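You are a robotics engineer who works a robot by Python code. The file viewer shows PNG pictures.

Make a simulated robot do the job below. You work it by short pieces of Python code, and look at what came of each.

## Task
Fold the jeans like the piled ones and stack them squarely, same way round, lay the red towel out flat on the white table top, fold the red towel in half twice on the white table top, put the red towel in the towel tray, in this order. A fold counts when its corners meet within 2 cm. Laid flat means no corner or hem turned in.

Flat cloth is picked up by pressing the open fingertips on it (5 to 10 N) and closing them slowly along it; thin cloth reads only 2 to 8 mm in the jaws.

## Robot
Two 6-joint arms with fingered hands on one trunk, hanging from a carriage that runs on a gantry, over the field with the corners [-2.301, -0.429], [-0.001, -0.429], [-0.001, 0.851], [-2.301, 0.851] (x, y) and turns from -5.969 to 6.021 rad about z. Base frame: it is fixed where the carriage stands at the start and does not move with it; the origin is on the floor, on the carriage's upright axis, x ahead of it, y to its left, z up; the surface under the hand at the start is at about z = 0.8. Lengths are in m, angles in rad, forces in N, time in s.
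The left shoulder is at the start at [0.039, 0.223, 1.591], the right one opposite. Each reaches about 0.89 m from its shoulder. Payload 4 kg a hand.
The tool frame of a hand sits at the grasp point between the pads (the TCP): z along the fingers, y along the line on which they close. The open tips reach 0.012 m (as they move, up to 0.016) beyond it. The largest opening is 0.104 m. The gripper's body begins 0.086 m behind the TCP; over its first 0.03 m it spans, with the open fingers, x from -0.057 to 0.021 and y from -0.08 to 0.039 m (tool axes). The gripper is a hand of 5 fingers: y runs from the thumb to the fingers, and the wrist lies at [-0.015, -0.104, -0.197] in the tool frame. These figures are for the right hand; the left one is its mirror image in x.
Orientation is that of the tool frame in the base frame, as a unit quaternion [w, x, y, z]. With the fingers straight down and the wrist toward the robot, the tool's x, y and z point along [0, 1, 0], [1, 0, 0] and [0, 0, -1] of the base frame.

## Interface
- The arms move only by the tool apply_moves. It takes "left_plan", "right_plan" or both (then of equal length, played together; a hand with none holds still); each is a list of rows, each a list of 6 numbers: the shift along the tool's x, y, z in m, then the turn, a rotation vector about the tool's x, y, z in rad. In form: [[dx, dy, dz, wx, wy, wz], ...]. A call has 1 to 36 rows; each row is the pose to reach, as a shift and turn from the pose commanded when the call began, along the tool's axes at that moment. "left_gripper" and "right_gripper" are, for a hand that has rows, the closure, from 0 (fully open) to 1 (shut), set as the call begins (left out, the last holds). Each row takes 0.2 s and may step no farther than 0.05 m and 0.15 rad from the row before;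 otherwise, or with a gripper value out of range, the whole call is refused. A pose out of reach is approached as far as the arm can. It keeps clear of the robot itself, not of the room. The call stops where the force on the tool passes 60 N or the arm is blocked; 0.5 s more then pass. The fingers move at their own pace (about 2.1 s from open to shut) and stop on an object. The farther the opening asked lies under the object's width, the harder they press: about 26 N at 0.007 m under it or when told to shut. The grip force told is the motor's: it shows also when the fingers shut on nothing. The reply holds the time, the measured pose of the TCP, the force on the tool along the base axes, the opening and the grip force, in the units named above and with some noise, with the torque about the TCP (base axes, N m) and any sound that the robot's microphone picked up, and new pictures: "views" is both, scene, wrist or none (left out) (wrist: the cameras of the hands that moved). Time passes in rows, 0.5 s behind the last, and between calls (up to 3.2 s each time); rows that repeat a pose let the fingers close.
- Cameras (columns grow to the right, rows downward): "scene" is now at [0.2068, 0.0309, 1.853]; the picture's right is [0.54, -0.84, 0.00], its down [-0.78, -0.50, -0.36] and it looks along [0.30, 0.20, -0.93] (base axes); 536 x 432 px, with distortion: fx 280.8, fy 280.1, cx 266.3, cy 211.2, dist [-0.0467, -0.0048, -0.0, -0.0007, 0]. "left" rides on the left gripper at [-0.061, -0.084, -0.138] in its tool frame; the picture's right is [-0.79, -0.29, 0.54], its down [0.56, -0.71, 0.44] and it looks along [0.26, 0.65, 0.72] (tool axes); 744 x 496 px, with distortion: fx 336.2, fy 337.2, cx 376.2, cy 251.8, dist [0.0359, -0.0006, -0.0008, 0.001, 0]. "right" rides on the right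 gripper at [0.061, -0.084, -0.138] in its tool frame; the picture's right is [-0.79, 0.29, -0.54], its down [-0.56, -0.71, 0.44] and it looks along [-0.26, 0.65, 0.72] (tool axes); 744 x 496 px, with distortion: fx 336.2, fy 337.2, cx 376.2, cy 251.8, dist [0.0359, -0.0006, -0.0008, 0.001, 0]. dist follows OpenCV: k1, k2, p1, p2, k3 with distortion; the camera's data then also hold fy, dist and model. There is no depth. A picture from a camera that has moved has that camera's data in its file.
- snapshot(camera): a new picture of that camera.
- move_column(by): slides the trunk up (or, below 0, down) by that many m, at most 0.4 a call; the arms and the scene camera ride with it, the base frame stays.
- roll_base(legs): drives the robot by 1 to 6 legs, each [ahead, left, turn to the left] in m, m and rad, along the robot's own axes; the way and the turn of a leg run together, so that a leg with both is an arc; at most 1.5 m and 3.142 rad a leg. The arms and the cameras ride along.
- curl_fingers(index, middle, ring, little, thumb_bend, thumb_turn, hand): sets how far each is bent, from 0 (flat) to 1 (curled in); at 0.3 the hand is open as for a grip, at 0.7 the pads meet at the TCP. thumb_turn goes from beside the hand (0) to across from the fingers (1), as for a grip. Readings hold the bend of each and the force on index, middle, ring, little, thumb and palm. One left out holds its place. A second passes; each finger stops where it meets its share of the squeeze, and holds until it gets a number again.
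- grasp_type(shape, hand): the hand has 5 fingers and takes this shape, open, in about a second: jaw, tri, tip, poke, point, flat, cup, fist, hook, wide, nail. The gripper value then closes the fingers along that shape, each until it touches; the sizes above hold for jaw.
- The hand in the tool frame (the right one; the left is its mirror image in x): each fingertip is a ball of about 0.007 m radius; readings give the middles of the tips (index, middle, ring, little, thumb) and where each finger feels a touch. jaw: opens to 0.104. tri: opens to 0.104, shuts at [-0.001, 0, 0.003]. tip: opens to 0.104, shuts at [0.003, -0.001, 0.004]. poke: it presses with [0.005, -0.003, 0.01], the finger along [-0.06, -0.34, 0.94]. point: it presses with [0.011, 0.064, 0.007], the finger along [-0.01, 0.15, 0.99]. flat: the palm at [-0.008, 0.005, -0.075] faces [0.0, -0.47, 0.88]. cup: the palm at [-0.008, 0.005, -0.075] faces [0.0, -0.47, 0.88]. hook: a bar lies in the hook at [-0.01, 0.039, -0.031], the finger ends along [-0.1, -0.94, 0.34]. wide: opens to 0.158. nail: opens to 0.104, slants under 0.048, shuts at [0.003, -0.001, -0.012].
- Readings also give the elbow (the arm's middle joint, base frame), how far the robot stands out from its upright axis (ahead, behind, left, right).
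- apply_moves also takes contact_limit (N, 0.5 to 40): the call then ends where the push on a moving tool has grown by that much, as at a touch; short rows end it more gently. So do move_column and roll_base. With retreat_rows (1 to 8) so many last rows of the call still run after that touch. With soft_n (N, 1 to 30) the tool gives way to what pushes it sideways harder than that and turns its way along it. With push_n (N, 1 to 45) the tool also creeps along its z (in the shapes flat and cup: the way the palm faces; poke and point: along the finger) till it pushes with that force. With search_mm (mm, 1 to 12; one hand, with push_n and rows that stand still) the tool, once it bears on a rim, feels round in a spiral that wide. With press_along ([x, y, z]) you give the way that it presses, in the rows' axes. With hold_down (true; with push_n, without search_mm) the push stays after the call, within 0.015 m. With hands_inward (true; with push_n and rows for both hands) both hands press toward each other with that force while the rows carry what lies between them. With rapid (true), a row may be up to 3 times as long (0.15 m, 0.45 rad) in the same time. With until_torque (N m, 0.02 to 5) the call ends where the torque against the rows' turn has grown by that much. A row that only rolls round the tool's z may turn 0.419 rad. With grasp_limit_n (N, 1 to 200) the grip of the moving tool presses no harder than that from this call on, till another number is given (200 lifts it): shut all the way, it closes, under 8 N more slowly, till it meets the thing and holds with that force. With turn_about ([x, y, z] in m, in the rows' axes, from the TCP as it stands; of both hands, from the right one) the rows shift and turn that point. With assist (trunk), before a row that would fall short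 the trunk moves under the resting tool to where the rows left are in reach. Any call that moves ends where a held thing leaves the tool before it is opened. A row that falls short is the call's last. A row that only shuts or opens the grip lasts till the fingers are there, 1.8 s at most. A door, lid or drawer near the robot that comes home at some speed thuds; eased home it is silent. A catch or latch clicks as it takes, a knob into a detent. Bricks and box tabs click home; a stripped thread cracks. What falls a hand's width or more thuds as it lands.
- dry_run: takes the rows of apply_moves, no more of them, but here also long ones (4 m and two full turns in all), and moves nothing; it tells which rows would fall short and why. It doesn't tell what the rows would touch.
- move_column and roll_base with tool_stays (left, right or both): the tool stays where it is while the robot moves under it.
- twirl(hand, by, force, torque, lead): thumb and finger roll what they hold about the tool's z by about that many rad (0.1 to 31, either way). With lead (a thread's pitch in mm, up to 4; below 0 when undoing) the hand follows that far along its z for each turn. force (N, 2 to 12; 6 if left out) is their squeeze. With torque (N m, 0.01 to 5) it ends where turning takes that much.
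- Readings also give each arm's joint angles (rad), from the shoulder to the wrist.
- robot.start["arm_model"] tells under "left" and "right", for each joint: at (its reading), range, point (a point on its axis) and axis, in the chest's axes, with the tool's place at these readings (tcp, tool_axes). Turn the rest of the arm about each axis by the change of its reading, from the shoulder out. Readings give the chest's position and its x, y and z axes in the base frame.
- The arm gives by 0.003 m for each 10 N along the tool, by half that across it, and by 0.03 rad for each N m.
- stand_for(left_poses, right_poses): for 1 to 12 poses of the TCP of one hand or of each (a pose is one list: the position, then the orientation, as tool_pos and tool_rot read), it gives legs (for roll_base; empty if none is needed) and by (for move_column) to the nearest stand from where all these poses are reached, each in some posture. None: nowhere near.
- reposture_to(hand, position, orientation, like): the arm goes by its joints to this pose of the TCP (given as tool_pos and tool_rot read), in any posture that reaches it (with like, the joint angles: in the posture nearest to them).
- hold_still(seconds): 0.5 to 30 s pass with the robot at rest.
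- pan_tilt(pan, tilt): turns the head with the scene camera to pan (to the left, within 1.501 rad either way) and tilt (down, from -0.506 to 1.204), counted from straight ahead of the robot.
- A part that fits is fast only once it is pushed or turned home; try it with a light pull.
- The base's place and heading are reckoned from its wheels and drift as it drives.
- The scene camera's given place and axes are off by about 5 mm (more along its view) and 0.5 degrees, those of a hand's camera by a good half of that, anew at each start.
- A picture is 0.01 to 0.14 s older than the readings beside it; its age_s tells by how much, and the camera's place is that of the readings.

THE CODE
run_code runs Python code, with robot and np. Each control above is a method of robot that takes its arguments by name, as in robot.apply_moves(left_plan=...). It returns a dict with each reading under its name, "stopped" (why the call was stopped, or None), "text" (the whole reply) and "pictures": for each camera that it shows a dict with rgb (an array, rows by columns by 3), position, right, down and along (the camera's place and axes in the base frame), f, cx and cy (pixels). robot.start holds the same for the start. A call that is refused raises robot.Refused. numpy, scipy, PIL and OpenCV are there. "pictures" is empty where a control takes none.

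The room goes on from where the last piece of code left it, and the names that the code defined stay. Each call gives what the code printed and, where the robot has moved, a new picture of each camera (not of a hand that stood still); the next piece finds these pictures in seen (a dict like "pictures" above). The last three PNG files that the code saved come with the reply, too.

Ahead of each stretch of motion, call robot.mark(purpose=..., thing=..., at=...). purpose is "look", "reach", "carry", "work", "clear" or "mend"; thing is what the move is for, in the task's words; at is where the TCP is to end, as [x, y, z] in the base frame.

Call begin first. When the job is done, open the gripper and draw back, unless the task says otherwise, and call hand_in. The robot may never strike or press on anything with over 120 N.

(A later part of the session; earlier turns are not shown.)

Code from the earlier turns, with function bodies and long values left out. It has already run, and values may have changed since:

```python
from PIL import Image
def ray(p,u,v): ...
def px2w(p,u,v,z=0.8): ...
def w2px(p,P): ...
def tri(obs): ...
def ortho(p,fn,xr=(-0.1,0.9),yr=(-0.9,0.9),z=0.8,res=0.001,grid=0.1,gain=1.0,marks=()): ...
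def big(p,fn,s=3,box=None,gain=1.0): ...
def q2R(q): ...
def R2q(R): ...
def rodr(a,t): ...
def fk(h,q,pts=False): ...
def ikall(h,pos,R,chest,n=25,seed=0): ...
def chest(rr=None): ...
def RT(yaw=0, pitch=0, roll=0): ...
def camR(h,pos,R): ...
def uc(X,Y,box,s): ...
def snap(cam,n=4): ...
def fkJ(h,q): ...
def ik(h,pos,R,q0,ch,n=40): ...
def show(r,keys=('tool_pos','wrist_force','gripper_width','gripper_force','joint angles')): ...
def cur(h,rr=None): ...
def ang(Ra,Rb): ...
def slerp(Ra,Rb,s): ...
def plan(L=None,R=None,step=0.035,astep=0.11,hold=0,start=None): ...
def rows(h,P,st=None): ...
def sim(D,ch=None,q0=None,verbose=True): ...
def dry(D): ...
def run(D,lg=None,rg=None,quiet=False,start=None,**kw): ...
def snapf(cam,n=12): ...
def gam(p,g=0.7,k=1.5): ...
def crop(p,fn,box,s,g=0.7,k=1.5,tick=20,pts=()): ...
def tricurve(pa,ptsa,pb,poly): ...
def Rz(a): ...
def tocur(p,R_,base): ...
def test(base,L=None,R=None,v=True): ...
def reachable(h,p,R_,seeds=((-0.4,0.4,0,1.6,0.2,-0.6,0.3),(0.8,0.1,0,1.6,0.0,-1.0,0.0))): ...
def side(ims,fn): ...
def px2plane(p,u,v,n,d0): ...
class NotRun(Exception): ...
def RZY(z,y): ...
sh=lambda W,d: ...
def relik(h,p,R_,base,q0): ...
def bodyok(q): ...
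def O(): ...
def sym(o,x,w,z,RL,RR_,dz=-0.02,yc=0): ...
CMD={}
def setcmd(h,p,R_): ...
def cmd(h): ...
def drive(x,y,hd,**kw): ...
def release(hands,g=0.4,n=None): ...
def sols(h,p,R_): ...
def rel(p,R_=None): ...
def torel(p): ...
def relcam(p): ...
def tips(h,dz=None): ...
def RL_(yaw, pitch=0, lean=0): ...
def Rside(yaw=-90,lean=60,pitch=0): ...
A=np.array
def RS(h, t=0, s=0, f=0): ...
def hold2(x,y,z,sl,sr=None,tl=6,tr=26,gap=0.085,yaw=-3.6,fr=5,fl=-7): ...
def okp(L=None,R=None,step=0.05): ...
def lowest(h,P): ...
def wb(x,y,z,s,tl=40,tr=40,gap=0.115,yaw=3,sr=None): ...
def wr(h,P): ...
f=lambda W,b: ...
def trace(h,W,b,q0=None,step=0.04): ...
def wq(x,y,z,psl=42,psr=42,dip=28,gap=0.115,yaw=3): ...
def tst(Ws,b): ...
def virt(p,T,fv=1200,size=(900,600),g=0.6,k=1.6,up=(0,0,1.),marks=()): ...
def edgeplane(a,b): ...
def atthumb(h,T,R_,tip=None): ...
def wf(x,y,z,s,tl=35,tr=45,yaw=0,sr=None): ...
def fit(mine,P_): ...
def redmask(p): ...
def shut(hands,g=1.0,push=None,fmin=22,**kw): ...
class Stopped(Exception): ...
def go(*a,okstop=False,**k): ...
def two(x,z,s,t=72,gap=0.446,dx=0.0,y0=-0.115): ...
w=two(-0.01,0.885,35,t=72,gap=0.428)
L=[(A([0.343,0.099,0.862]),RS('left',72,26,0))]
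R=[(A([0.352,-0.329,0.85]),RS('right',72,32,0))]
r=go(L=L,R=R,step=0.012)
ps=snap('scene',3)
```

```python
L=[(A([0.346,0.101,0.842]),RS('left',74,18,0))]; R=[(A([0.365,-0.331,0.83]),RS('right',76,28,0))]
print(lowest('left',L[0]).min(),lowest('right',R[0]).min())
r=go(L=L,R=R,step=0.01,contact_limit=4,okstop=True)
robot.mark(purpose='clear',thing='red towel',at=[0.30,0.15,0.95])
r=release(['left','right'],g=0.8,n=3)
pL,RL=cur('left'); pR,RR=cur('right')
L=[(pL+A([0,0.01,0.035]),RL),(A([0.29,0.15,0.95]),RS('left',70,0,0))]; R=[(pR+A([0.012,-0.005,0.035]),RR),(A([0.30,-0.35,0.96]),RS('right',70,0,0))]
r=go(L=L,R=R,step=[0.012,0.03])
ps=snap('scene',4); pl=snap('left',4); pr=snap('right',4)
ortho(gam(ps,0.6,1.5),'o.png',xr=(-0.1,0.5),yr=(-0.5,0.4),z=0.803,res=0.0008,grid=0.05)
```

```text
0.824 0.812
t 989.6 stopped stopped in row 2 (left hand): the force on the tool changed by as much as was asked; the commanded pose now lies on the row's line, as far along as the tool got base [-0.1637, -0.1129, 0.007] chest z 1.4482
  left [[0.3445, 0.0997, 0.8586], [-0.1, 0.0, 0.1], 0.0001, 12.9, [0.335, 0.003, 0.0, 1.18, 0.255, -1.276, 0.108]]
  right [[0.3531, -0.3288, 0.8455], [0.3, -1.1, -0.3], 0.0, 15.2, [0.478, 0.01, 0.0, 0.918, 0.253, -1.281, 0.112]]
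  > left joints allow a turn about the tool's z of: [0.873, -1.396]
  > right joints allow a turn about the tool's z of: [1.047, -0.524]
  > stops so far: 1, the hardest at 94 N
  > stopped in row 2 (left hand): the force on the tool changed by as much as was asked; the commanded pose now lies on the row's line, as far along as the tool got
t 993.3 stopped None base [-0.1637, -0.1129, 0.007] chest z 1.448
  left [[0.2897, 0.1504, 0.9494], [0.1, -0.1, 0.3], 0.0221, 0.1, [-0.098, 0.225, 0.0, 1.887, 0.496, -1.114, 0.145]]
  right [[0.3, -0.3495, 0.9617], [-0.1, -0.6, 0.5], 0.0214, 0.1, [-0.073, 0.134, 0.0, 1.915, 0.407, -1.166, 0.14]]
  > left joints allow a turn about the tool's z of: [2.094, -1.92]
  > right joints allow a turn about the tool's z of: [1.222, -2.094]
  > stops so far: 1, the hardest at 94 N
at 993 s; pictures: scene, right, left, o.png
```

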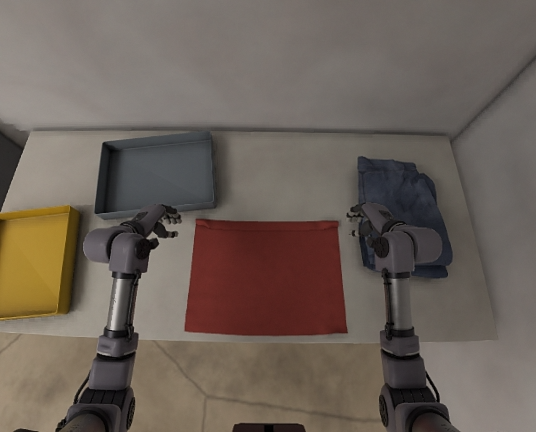

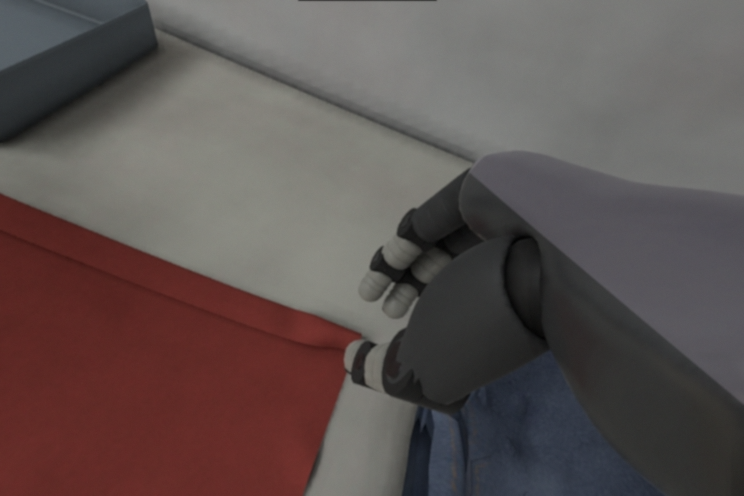

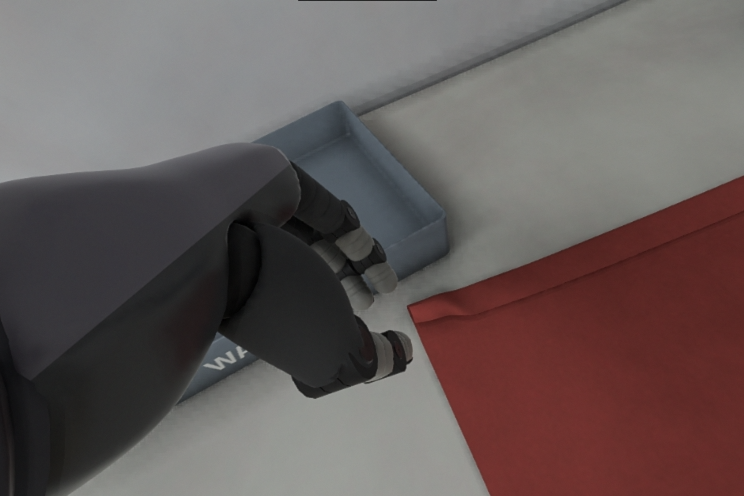

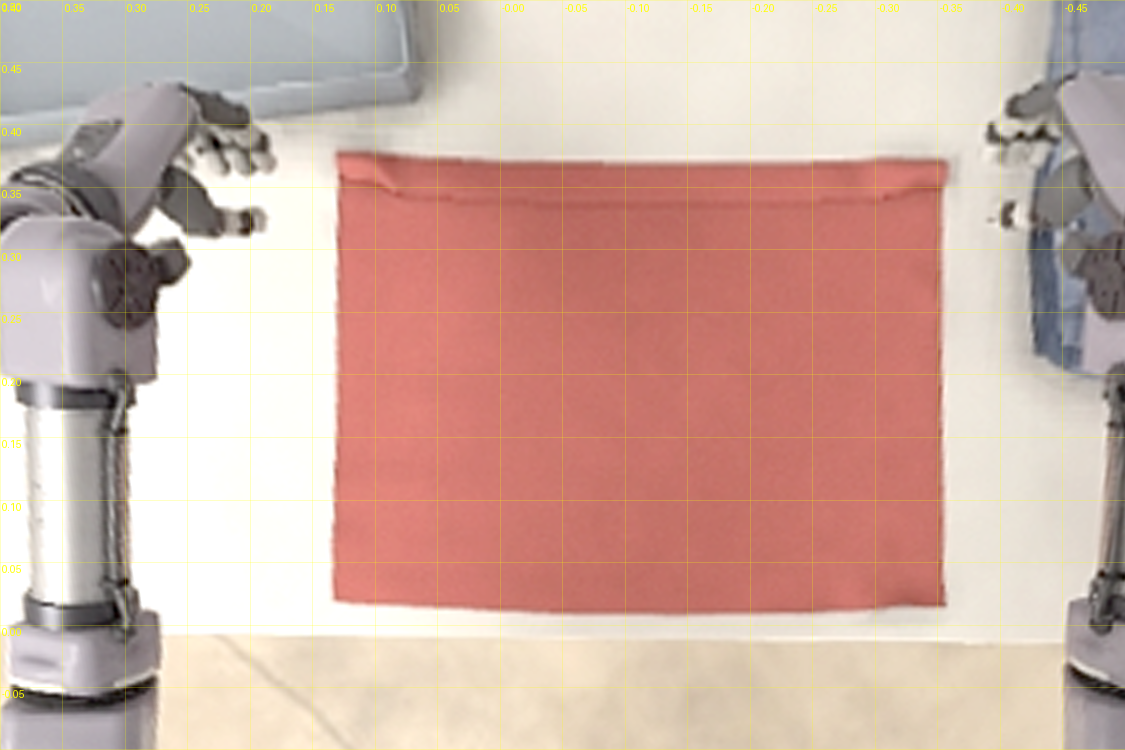

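```python
crop(pl,'l.png',(390,230,560,360),6,g=0.6,k=1.8); crop(pr,'r.png',(220,270,400,400),6,g=0.6,k=1.8)
print('left band corner',tri([(pl,416,323),(ps,196.5,225)]),'left fold end',tri([(pl,408,306),(ps,196,219)]))
for t_,s_ in ((75,0),(70,15),(60,20),(80,10)):
    RL=RS('left',t_,s_,0); RR=RS('right',t_,s_,0)
    L=[(A([0.09,0.108,0.85]),RL),(A([0.085,0.108,0.814]),RL),(A([0.06,0.108,0.814]),RL)]; R=[(A([0.09,-0.332,0.85]),RR),(A([0.085,-0.332,0.814]),RR),(A([0.06,-0.332,0.814]),RR)]
    print(t_,s_,lowest('left',L[-1]),okp(L,R)[:160])
```

```text
left band corner (array([0.359, 0.128, 0.795]), [0.0008450571644747466, 0.0008450571644747005]) left fold end (array([0.377, 0.129, 0.801]), [0.00046792635889343533, 0.00046792635889324327])
75 0 [0.803 0.799 0.798 0.805 0.826 0.821 0.826 0.86  0.889] every row is in reach
70 15 [0.802 0.796 0.794 0.799 0.817 0.809 0.812 0.844 0.874] every row is in reach
60 20 [0.802 0.795 0.79  0.791 0.814 0.799 0.799 0.828 0.856] every row is in reach
80 10 [0.801 0.798 0.799 0.807 0.82  0.818 0.825 0.859 0.89 ] every row is in reach
at 993 s; pictures: scene, l.png, r.png
```

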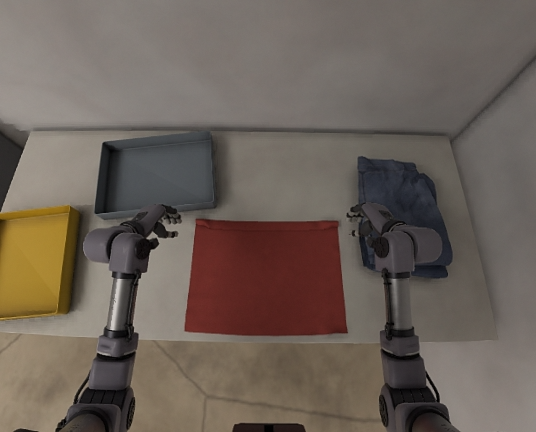

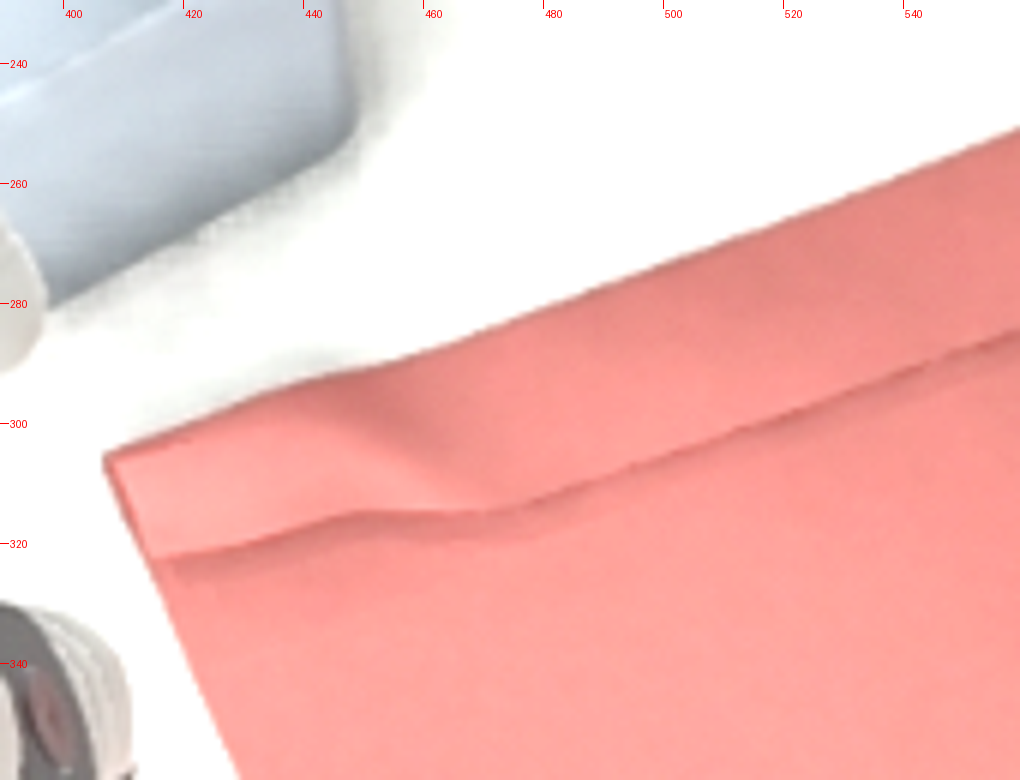

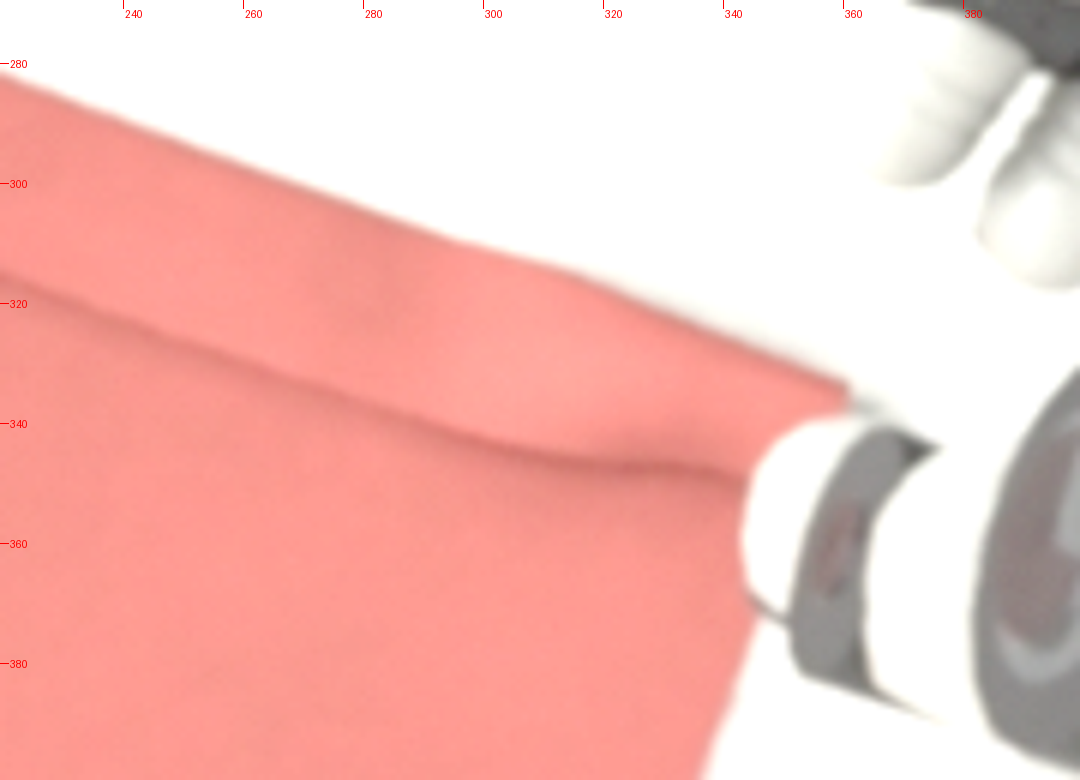

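```python
robot.mark(purpose='mend',thing='red towel',at=[0.04,0.105,0.815])
RL=RS('left',82,3,0); RR=RS('right',82,3,0)
L=[(A([0.10,0.115,0.87]),RL),(A([0.072,0.105,0.819]),RL)]; R=[(A([0.10,-0.335,0.87]),RR),(A([0.07,-0.328,0.819]),RR)]
print(okp(L+[(A([0.038,0.105,0.813]),RL)],R+[(A([0.038,-0.328,0.813]),RR)]))
r=go(L=L,R=R,step=[0.04,0.018],lg=0.88,rg=0.88)
pL=cur('left')[0]; pR=cur('right')[0]
r=go(L=[(pL,RL)],R=[(pR,RR)],hold=2,push_n=5)
pL=cur('left')[0]; pR=cur('right')[0]
r=go(L=[(pL+A([-0.034,0.001,0]),RL)],R=[(pR+A([-0.031,-0.001,0]),RR)],step=0.007,push_n=5)
pL=cur('left')[0]; pR=cur('right')[0]
RL2=RT(-12,20,0); RR2=RT(12,20,0)
L=[(pL+A([0,0,0.03]),RL),(A([0.26,0.105,0.87]),RL2)]; R=[(pR+A([0,0,0.03]),RR),(A([0.26,-0.325,0.87]),RR2)]
r=go(L=L,R=R,step=[0.02,0.04],lg=0.93,rg=0.93)
ps=snap('scene',4); pl=snap('left',6); pr=snap('right',6)
ortho(gam(ps,0.6,1.5),'o.png',xr=(-0.1,0.5),yr=(-0.5,0.4),z=0.803,res=0.0008,grid=0.05)
```

```text
every row is in reach
t 995.5 stopped None base [-0.1637, -0.1129, 0.007] chest z 1.448
  left [[0.0724, 0.1037, 0.8204], [0.2, -0.2, 0.5], 0.013, 0.1, [-0.628, -0.087, 0.0, 1.894, 0.136, -0.684, -0.11]]
  right [[0.0702, -0.3295, 0.82], [-0.1, -0.4, 0.8], 0.0149, 0.1, [-0.639, -0.093, 0.0, 1.895, 0.126, -0.668, -0.108]]
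  > left joints allow a turn about the tool's z of: [2.443, -0.175]
  > right joints allow a turn about the tool's z of: [0.175, -2.443]
  > stops so far: 1, the hardest at 94 N
t 996.6 stopped None base [-0.1637, -0.1129, 0.007] chest z 1.448
  left [[0.0708, 0.1008, 0.8138], [0.4, 1.0, -0.3], 0.013, 0.2, [-0.623, -0.094, 0.0, 1.876, 0.134, -0.674, -0.113]]
  right [[0.0709, -0.3306, 0.8157], [0.4, -0.8, 0.4], 0.0149, 0.0, [-0.635, -0.089, 0.0, 1.88, 0.131, -0.656, -0.108]]
  > left joints allow a turn about the tool's z of: [2.443, -0.175]
  > right joints allow a turn about the tool's z of: [0.175, -2.443]
  > stops so far: 1, the hardest at 94 N
t 998.1 stopped None base [-0.1637, -0.1129, 0.007] chest z 1.4481
  left [[0.0405, 0.1027, 0.8128], [0.5, 0.8, 5.3], 0.0122, 0.1, [-0.709, -0.094, 0.0, 1.899, 0.155, -0.604, -0.145]]
  right [[0.0418, -0.3301, 0.8143], [-1.1, 0.6, 5.5], 0.0138, 0.1, [-0.709, -0.087, 0.0, 1.897, 0.147, -0.602, -0.117]]
  > left joints allow a turn about the tool's z of: [2.443, -0.175]
  > right joints allow a turn about the tool's z of: [0.175, -2.443]
  > stops so far: 1, the hardest at 94 N
t 1000.3 stopped None base [-0.1638, -0.1129, 0.007] chest z 1.448
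  left [[0.2569, 0.1063, 0.8683], [0.2, -0.1, 0.0], 0.0054, 0.1, [-0.311, -0.04, 0.0, 1.756, 0.354, -0.504, -0.466]]
  right [[0.2577, -0.3257, 0.8667], [-0.3, 0.4, 0.4], 0.0082, 0.1, [-0.311, -0.058, 0.0, 1.749, 0.346, -0.49, -0.478]]
  > left joints allow a turn about the tool's z of: [2.793, -0.349]
  > right joints allow a turn about the tool's z of: [0.349, -2.793]
  > stops so far: 1, the hardest at 94 N
at 1000 s; pictures: scene, right, left, o.png
```

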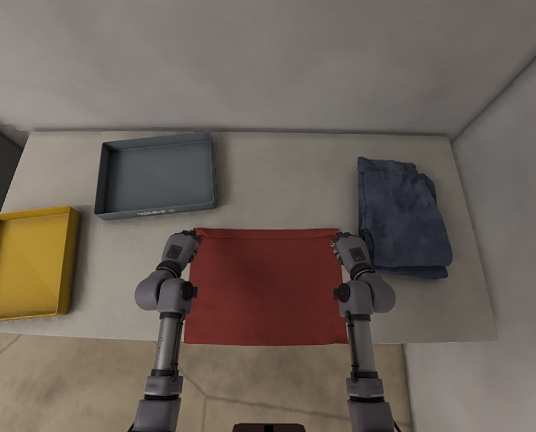

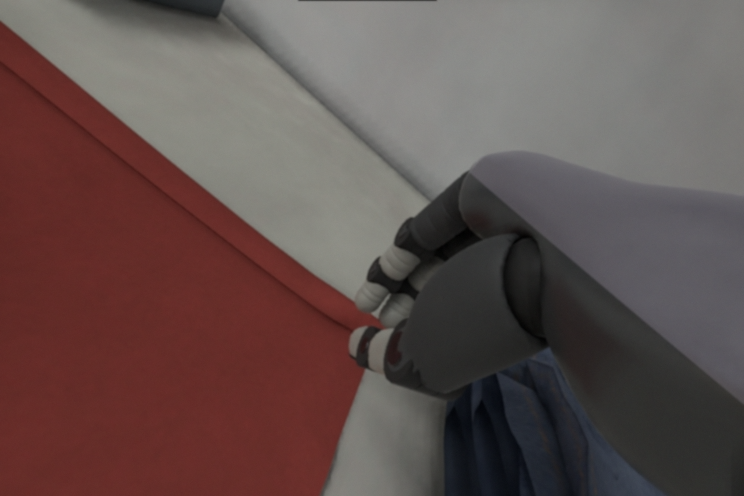

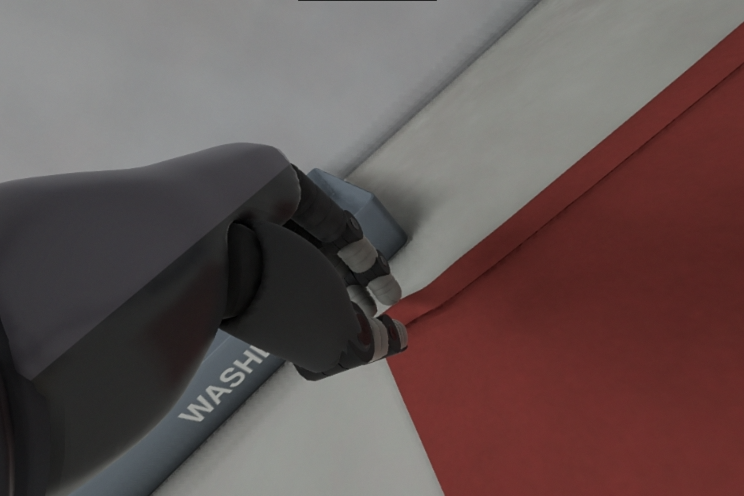

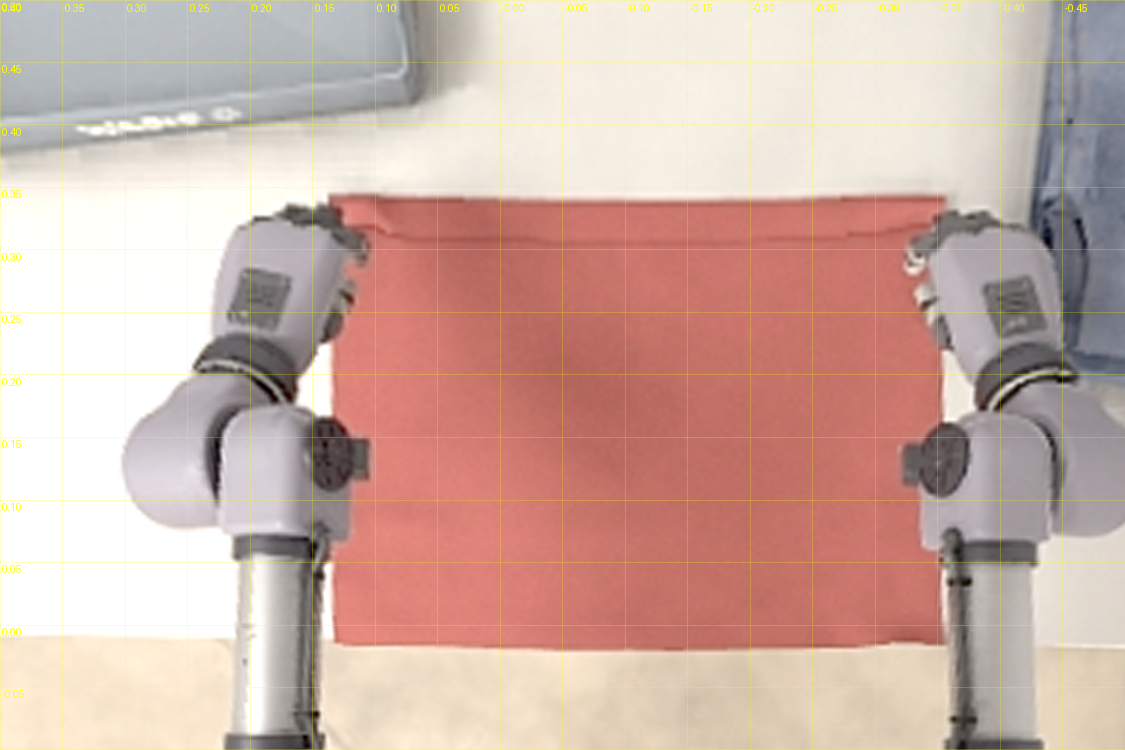

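```python
I=[ortho(gam(p,0.6,1.8),None,xr=(0.26,0.40),yr=(-0.40,0.18),z=0.803,res=0.0005,grid=0.02) for p in (ps,pl,pr)]
o=Image.new('RGB',(I[0].width,I[0].height*3)); [o.paste(im,(0,i*I[0].height)) for i,im in enumerate(I)]; o.save('o.png')
print(ps['position'],pl['position'],pr['position'])
print([t.round(3) for t in tips('left')]); print([t.round(3) for t in tips('right')])
```

```text
[ 0.054 -0.113  1.71 ] [0.121 0.073 0.97 ] [ 0.122 -0.292  0.968]
[array([0.267, 0.098, 0.868]), array([0.27 , 0.114, 0.867]), array([0.273, 0.131, 0.872]), array([0.273, 0.15 , 0.883]), array([0.246, 0.109, 0.862])]
[array([ 0.268, -0.317,  0.867]), array([ 0.271, -0.333,  0.866]), array([ 0.273, -0.349,  0.871]), array([ 0.275, -0.369,  0.882]), array([ 0.248, -0.328,  0.86 ])]
at 1000 s; pictures: o.png
```

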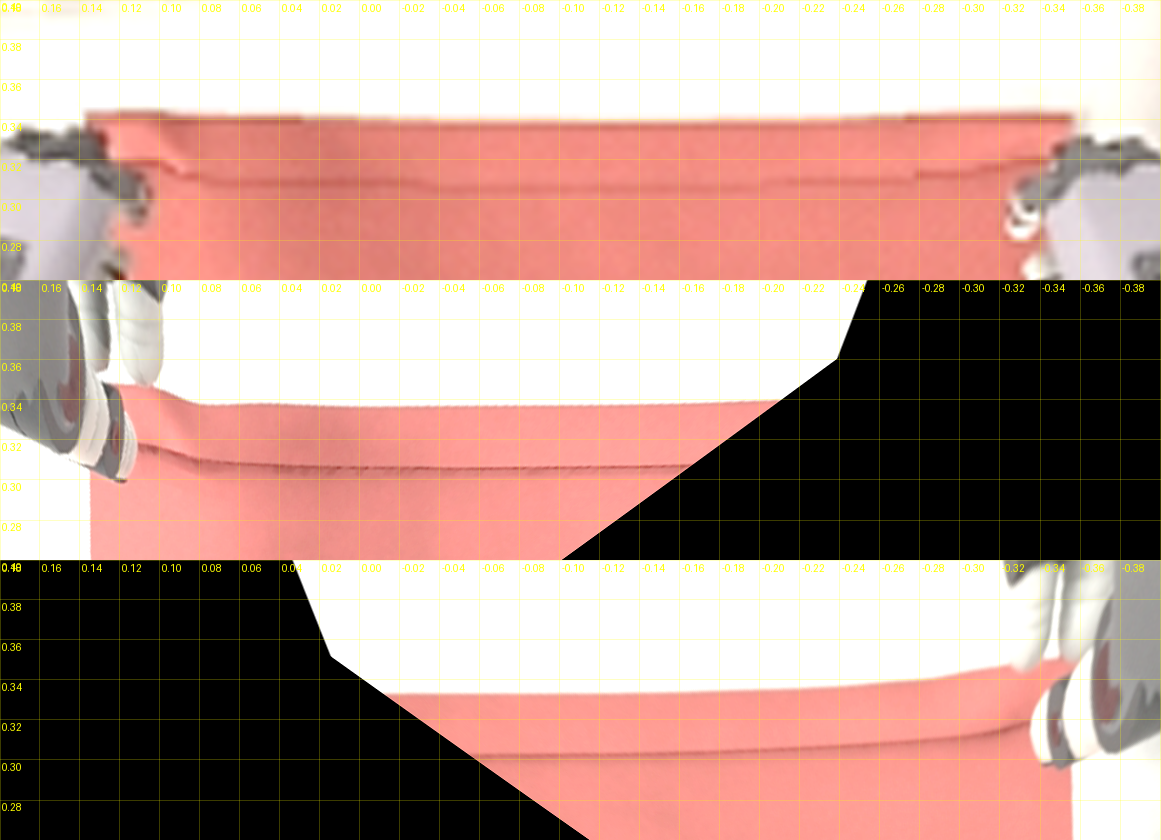

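```python
RL=RT(-15,36,0); RR=RT(15,36,0)
TH=A([0,-0.05,0.002])
def th(T,R_): return (A(T,float)-R_@TH,R_)
L=[th((0.28,0.05,0.86),RL),th((0.292,0.04,0.822),RL)]; R=[th((0.28,-0.275,0.86),RR),th((0.292,-0.265,0.822),RR)]
print(okp(L+[th((0.292,0.04,0.808),RL),th((0.38,0.04,0.81),RL)],R+[th((0.292,-0.265,0.808),RR),th((0.38,-0.265,0.81),RR)]))
```

```text
every row is in reach
at 1000 s; pictures: scene
```

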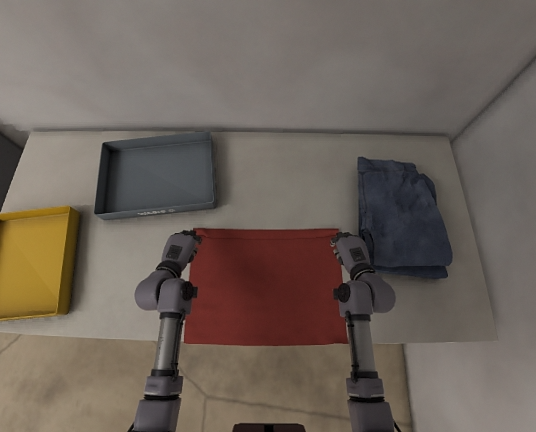

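```python
robot.mark(purpose='mend',thing='red towel',at=[0.335,0.03,0.84])
r=go(L=L,R=R,step=0.012,astep=0.07,lg=0.2,rg=0.2,hold=1)
pl=snap('left',4); pr=snap('right',4)
a=crop(pl,None,(330,320,560,496),3,g=0.6,k=1.8,pts=tips('left',0.804)); b=crop(pr,None,(190,320,420,496),3,g=0.6,k=1.8,pts=tips('right',0.804)); side([a,b],'c1.png')
print(tips('left')[4].round(4),tips('right')[4].round(4),r['left_fingertips'][4])
```

```text
t 1003.2 stopped None base [-0.1637, -0.1129, 0.007] chest z 1.448
  left [[0.3278, 0.0295, 0.8504], [-0.9, -0.2, -0.8], 0.0862, 0.0, [-0.147, -0.087, 0.0, 1.496, 1.141, -0.264, -1.292]]
  right [[0.327, -0.2544, 0.8493], [-0.2, -0.3, 0.0], 0.0847, 0.1, [-0.148, -0.084, 0.0, 1.492, 1.164, -0.257, -1.309]]
  > left joints allow a turn about the tool's z of: [2.443, -0.175]
  > right joints allow a turn about the tool's z of: [0.175, -2.443]
  > stops so far: 1, the hardest at 94 N
[0.29  0.039 0.818] [ 0.289 -0.264  0.818] [-0.0008, -0.0507, 0.0036]
at 1003 s; pictures: scene, right, left, c1.png
```

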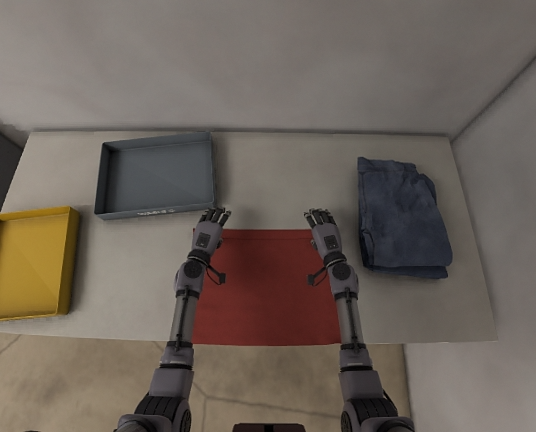

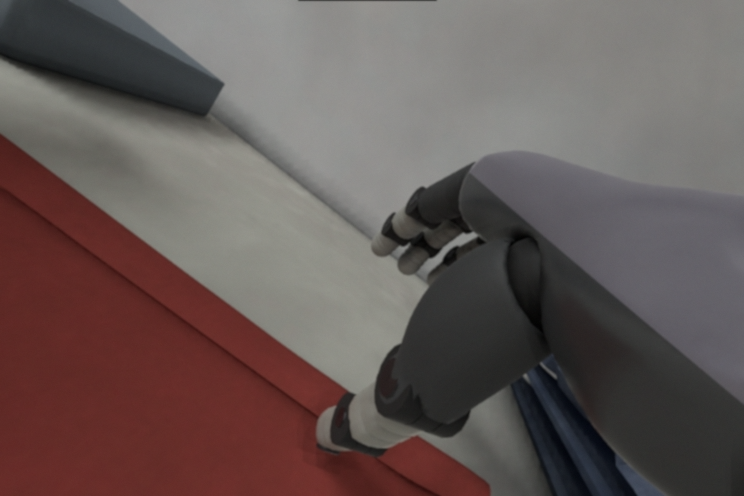

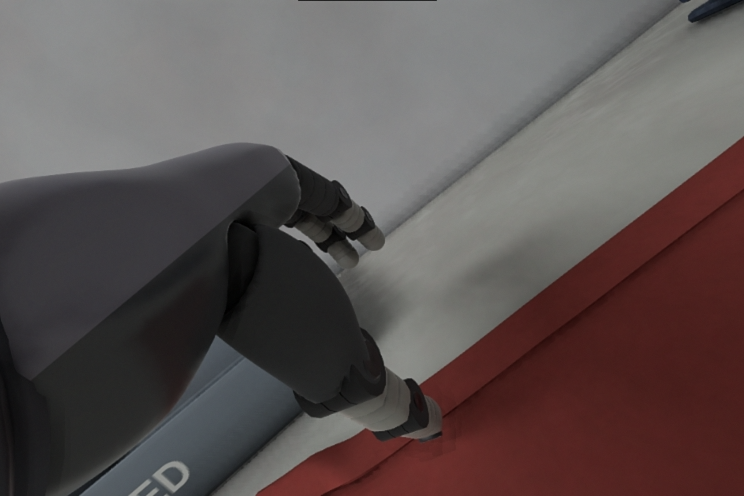

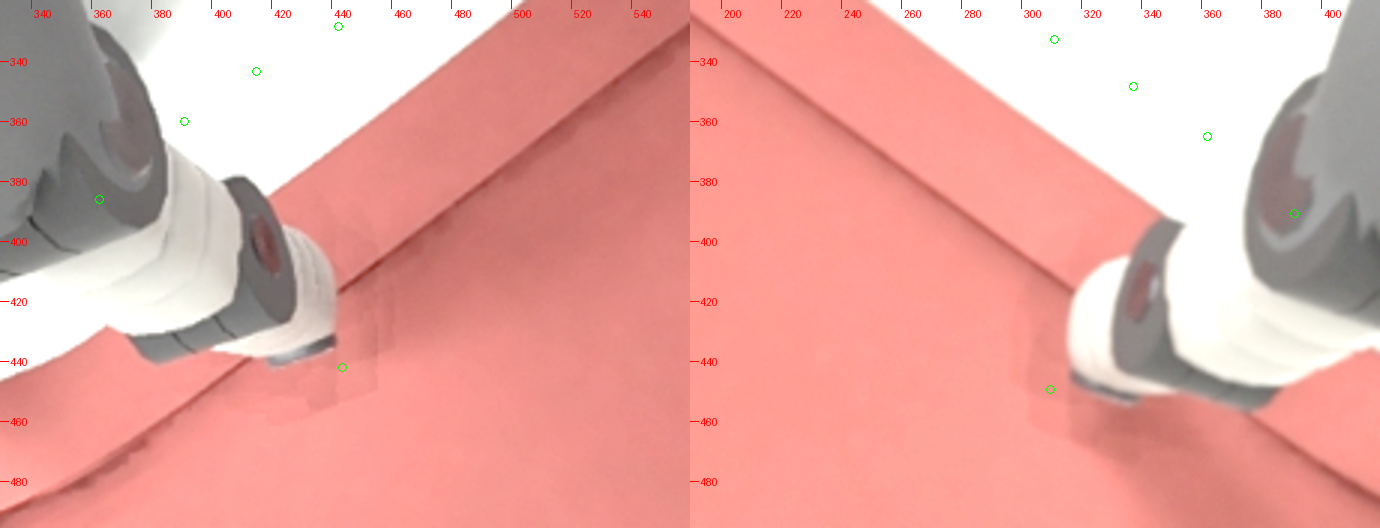

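```python
for h,p_,q in (('left',pl,(442,417)),('right',pr,(316,417))): print(h,px2w(p_,*q,0.806).round(4))
pa=list(RL.T@A([0,0,-1.]))
pL=cur('left')[0]; pR=cur('right')[0]
r=go(L=[(pL+A([0.003,0,-0.005]),RL)],R=[(pR+A([0.005,0,-0.005]),RR)],step=0.005,hold=4,push_n=2,press_along=pa)
print(tips('left')[4].round(4),tips('right')[4].round(4),r.get('left_mean force'),r.get('right_mean force'))
pL=cur('left')[0]; pR=cur('right')[0]
path=[(0.004,0.0008),(0.013,0.0015),(0.024,0.006),(0.034,0.014)]
r=go(L=[(pL+A([a,0,b]),RL) for a,b in path],R=[(pR+A([a,0,b]),RR) for a,b in path],step=0.004)
print(tips('left')[4].round(4),tips('right')[4].round(4))
pl=snap('left',4); pr=snap('right',4); ps=snap('scene',4)
a=crop(pl,None,(330,290,600,496),2.6,g=0.6,k=1.8); b=crop(pr,None,(150,290,420,496),2.6,g=0.6,k=1.8); side([a,b],'c1.png')
```

```text
left [0.299 0.034 0.806]
right [ 0.304 -0.26   0.806]
t 1004.7 stopped None base [-0.1637, -0.1129, 0.007] chest z 1.448
  left [[0.3292, 0.0296, 0.8403], [-0.5, 0.2, 2.5], 0.0815, 0.0, [-0.129, -0.075, 0.0, 1.45, 1.237, -0.255, -1.377]]
  right [[0.3282, -0.2556, 0.8416], [0.3, -0.8, 1.7], 0.0824, 0.2, [-0.133, -0.073, 0.0, 1.457, 1.236, -0.25, -1.374]]
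  > left joints allow a turn about the tool's z of: [2.618, -0.175]
  > right joints allow a turn about the tool's z of: [0.175, -2.618]
  > stops so far: 1, the hardest at 94 N
[0.292 0.04  0.81 ] [ 0.29  -0.265  0.81 ] [-0.87, 0.02, 1.94] [-0.13, 0.02, 4.34]
t 1007.3 stopped None base [-0.1637, -0.1129, 0.007] chest z 1.448
  left [[0.3621, 0.0302, 0.8547], [0.5, 0.6, 0.1], 0.0842, 0.1, [-0.052, -0.089, 0.0, 1.412, 1.117, -0.255, -1.274]]
  right [[0.3628, -0.2541, 0.8557], [0.3, -0.7, -0.4], 0.0831, 0.0, [-0.056, -0.087, 0.0, 1.417, 1.117, -0.255, -1.264]]
  > left joints allow a turn about the tool's z of: [2.618, -0.175]
  > right joints allow a turn about the tool's z of: [0.175, -2.618]
  > stops so far: 1, the hardest at 94 N
[0.326 0.04  0.822] [ 0.327 -0.264  0.824]
at 1007 s; pictures: scene, right, left, c1.png
```

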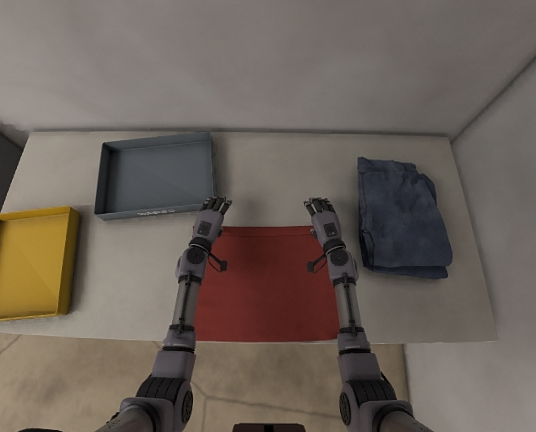

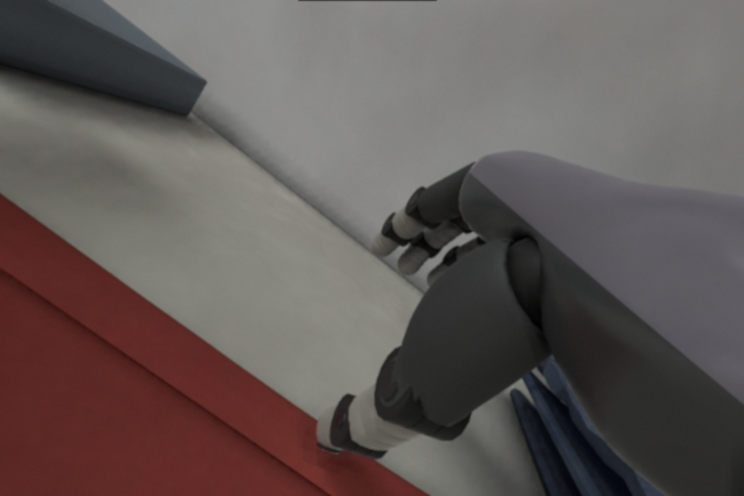

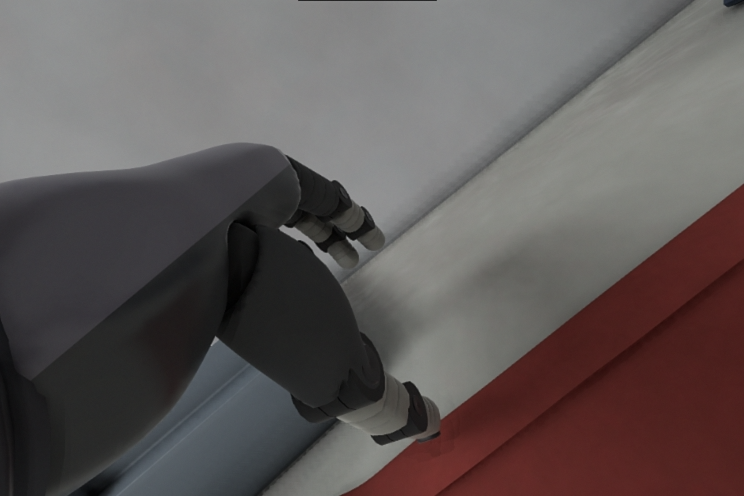

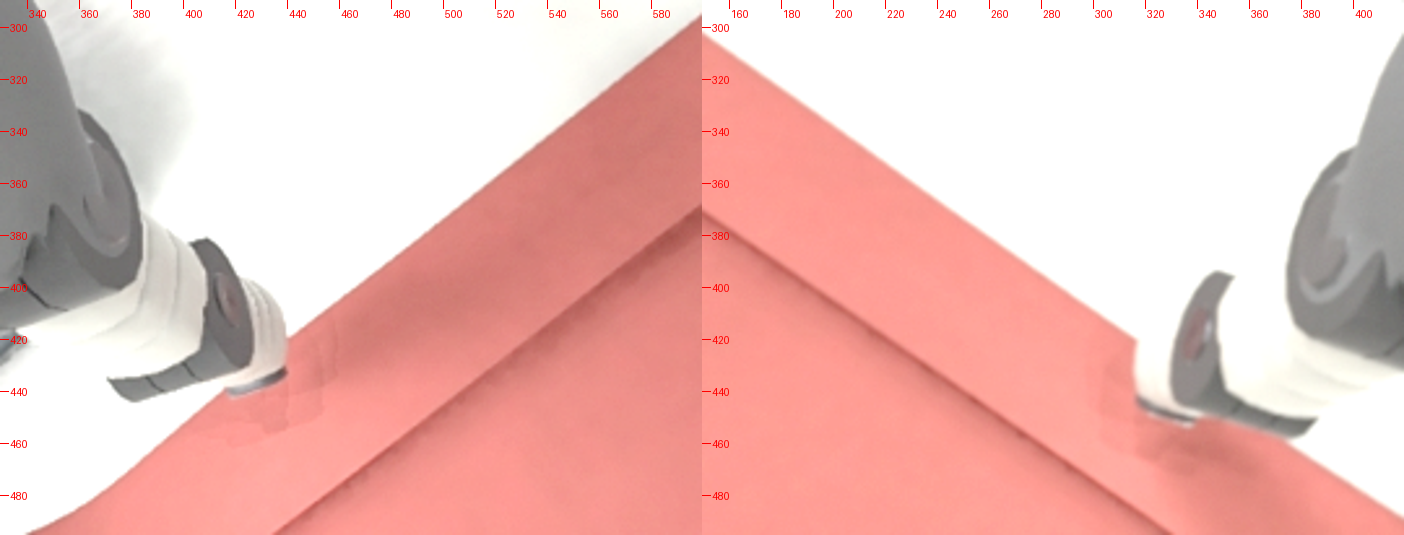

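```python
robot.mark(purpose='mend',thing='red towel',at=[-0.005,0.108,0.815])
pL=cur('left')[0]; pR=cur('right')[0]
RL=RT(-6,-3,0); RR=RT(6,-3,0)
r=go(L=[(pL+A([-0.02,0.01,0.025]),RT(-12,25,0)),(A([0.275,0.106,0.875]),RL)],R=[(pR+A([-0.02,-0.01,0.025]),RT(12,25,0)),(A([0.275,-0.33,0.875]),RR)],step=0.035,astep=0.13,lg=0.5,rg=0.5)
r=drive(-0.44,-0.113,0.005); CMD.clear()
r=go(L=[(A([0.0,0.106,0.838]),RL)],R=[(A([-0.003,-0.33,0.838]),RR)],step=0.02)
pl=snap('left',4); pr=snap('right',4); ps=snap('scene',4)
I=[ortho(gam(p,0.6,1.8),None,xr=(-0.06,0.08),yr=(-0.40,0.18),z=0.802,res=0.0005,grid=0.02) for p in (ps,pl,pr)]
o=Image.new('RGB',(I[0].width,I[0].height*3)); [o.paste(im,(0,i*I[0].height)) for i,im in enumerate(I)]; o.save('o.png')
print([t.round(3) for t in tips('left')]); print([t.round(3) for t in tips('right')])
```

```text
sim left n 6 maxdq 0.60 end [-0.09 -0.13  0.    1.69 -0.04 -1.01 -0.15] min|q5| 0.33 bad []
 sim right n 6 maxdq 0.62 end [-0.1  -0.13  0.    1.69 -0.05 -1.   -0.14] min|q5| 0.32 bad []
t 1009.2 stopped None base [-0.1637, -0.1129, 0.007] chest z 1.448
  left [[0.2741, 0.1056, 0.8767], [-0.4, 0.3, 0.1], 0.0513, 0.0, [-0.099, -0.129, 0.0, 1.696, -0.051, -1.005, -0.145]]
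  right [[0.2759, -0.3296, 0.8763], [0.9, 0.3, -0.6], 0.0519, 0.0, [-0.098, -0.134, 0.0, 1.693, -0.059, -1.002, -0.138]]
  > left joints allow a turn about the tool's z of: [2.967, -0.175]
  > right joints allow a turn about the tool's z of: [0.175, -2.967]
  > stops so far: 1, the hardest at 94 N
t 1012.3 stopped None base [-0.4388, -0.1146, -0.001] chest z 1.4484
  left [[0.0006, 0.1061, 0.8384], [-0.9, 0.2, 0.2], 0.0513, 0.0, [-0.08, -0.115, 0.0, 1.555, -0.044, -0.881, -0.134]]
  right [[-0.0023, -0.3305, 0.8377], [0.6, -0.2, 1.1], 0.052, 0.1, [-0.094, -0.115, 0.0, 1.564, -0.045, -0.88, -0.127]]
  > left joints allow a turn about the tool's z of: [2.618, -0.349]
  > right joints allow a turn about the tool's z of: [0.349, -2.967]
  > stops so far: 1, the hardest at 94 N
[array([0.032, 0.095, 0.833]), array([0.034, 0.113, 0.833]), array([0.037, 0.132, 0.836]), array([0.04 , 0.152, 0.849]), array([-0.032,  0.109,  0.837])]
[array([ 0.029, -0.319,  0.832]), array([ 0.031, -0.338,  0.832]), array([ 0.034, -0.356,  0.835]), array([ 0.036, -0.377,  0.848]), array([-0.037, -0.334,  0.836])]
at 1012 s; pictures: scene, right, left, o.png
```

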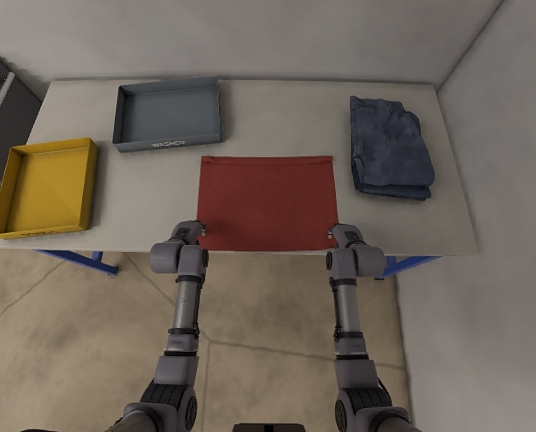

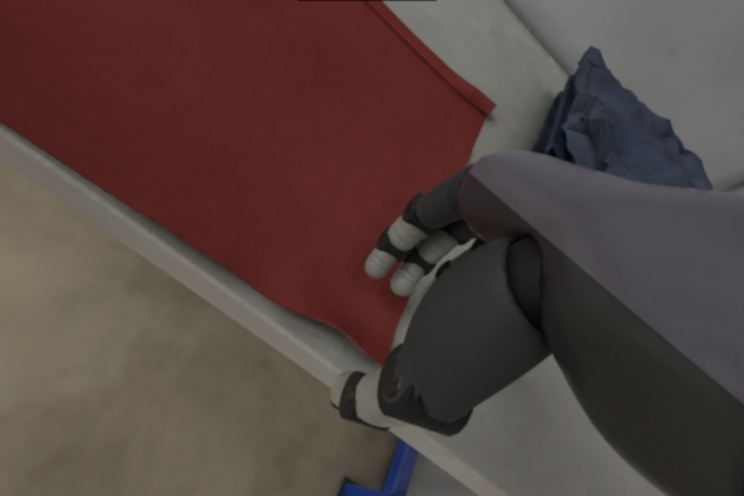

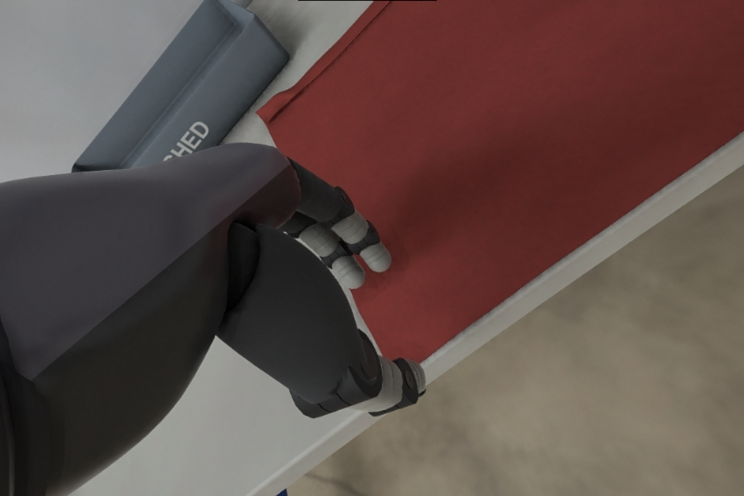

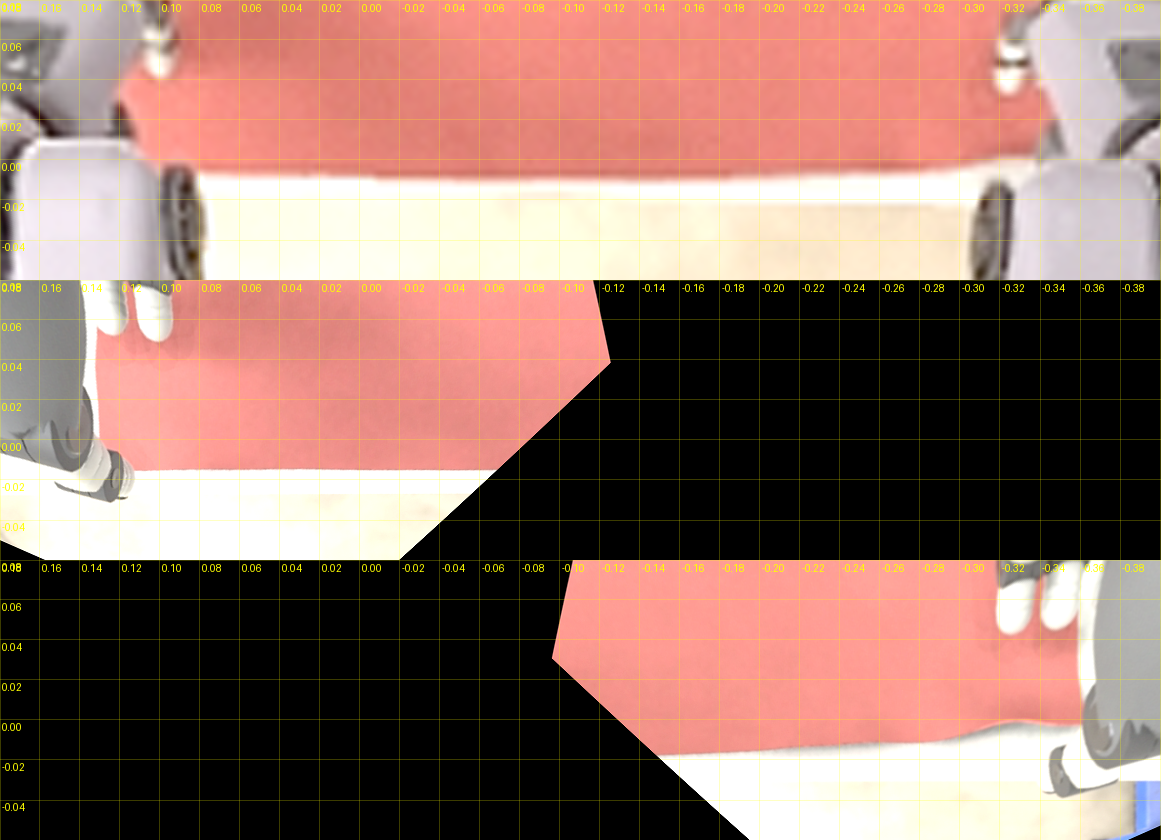

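```python
I=[ortho(gam(p,0.9,1.9),None,xr=(-0.05,0.03),yr=yr,z=0.802,res=0.00016,grid=0.01) for p,yr in ((pl,(0.04,0.22)),(pr,(-0.44,-0.26)))]
o=Image.new('RGB',(I[0].width,I[0].height*2)); [o.paste(im,(0,i*I[0].height)) for i,im in enumerate(I)]; o.save('o.png')
print(pl['position'],pr['position'])
```

```text
[-0.084  0.055  0.98 ] [-0.086 -0.276  0.979]
at 1012 s; pictures: o.png
```

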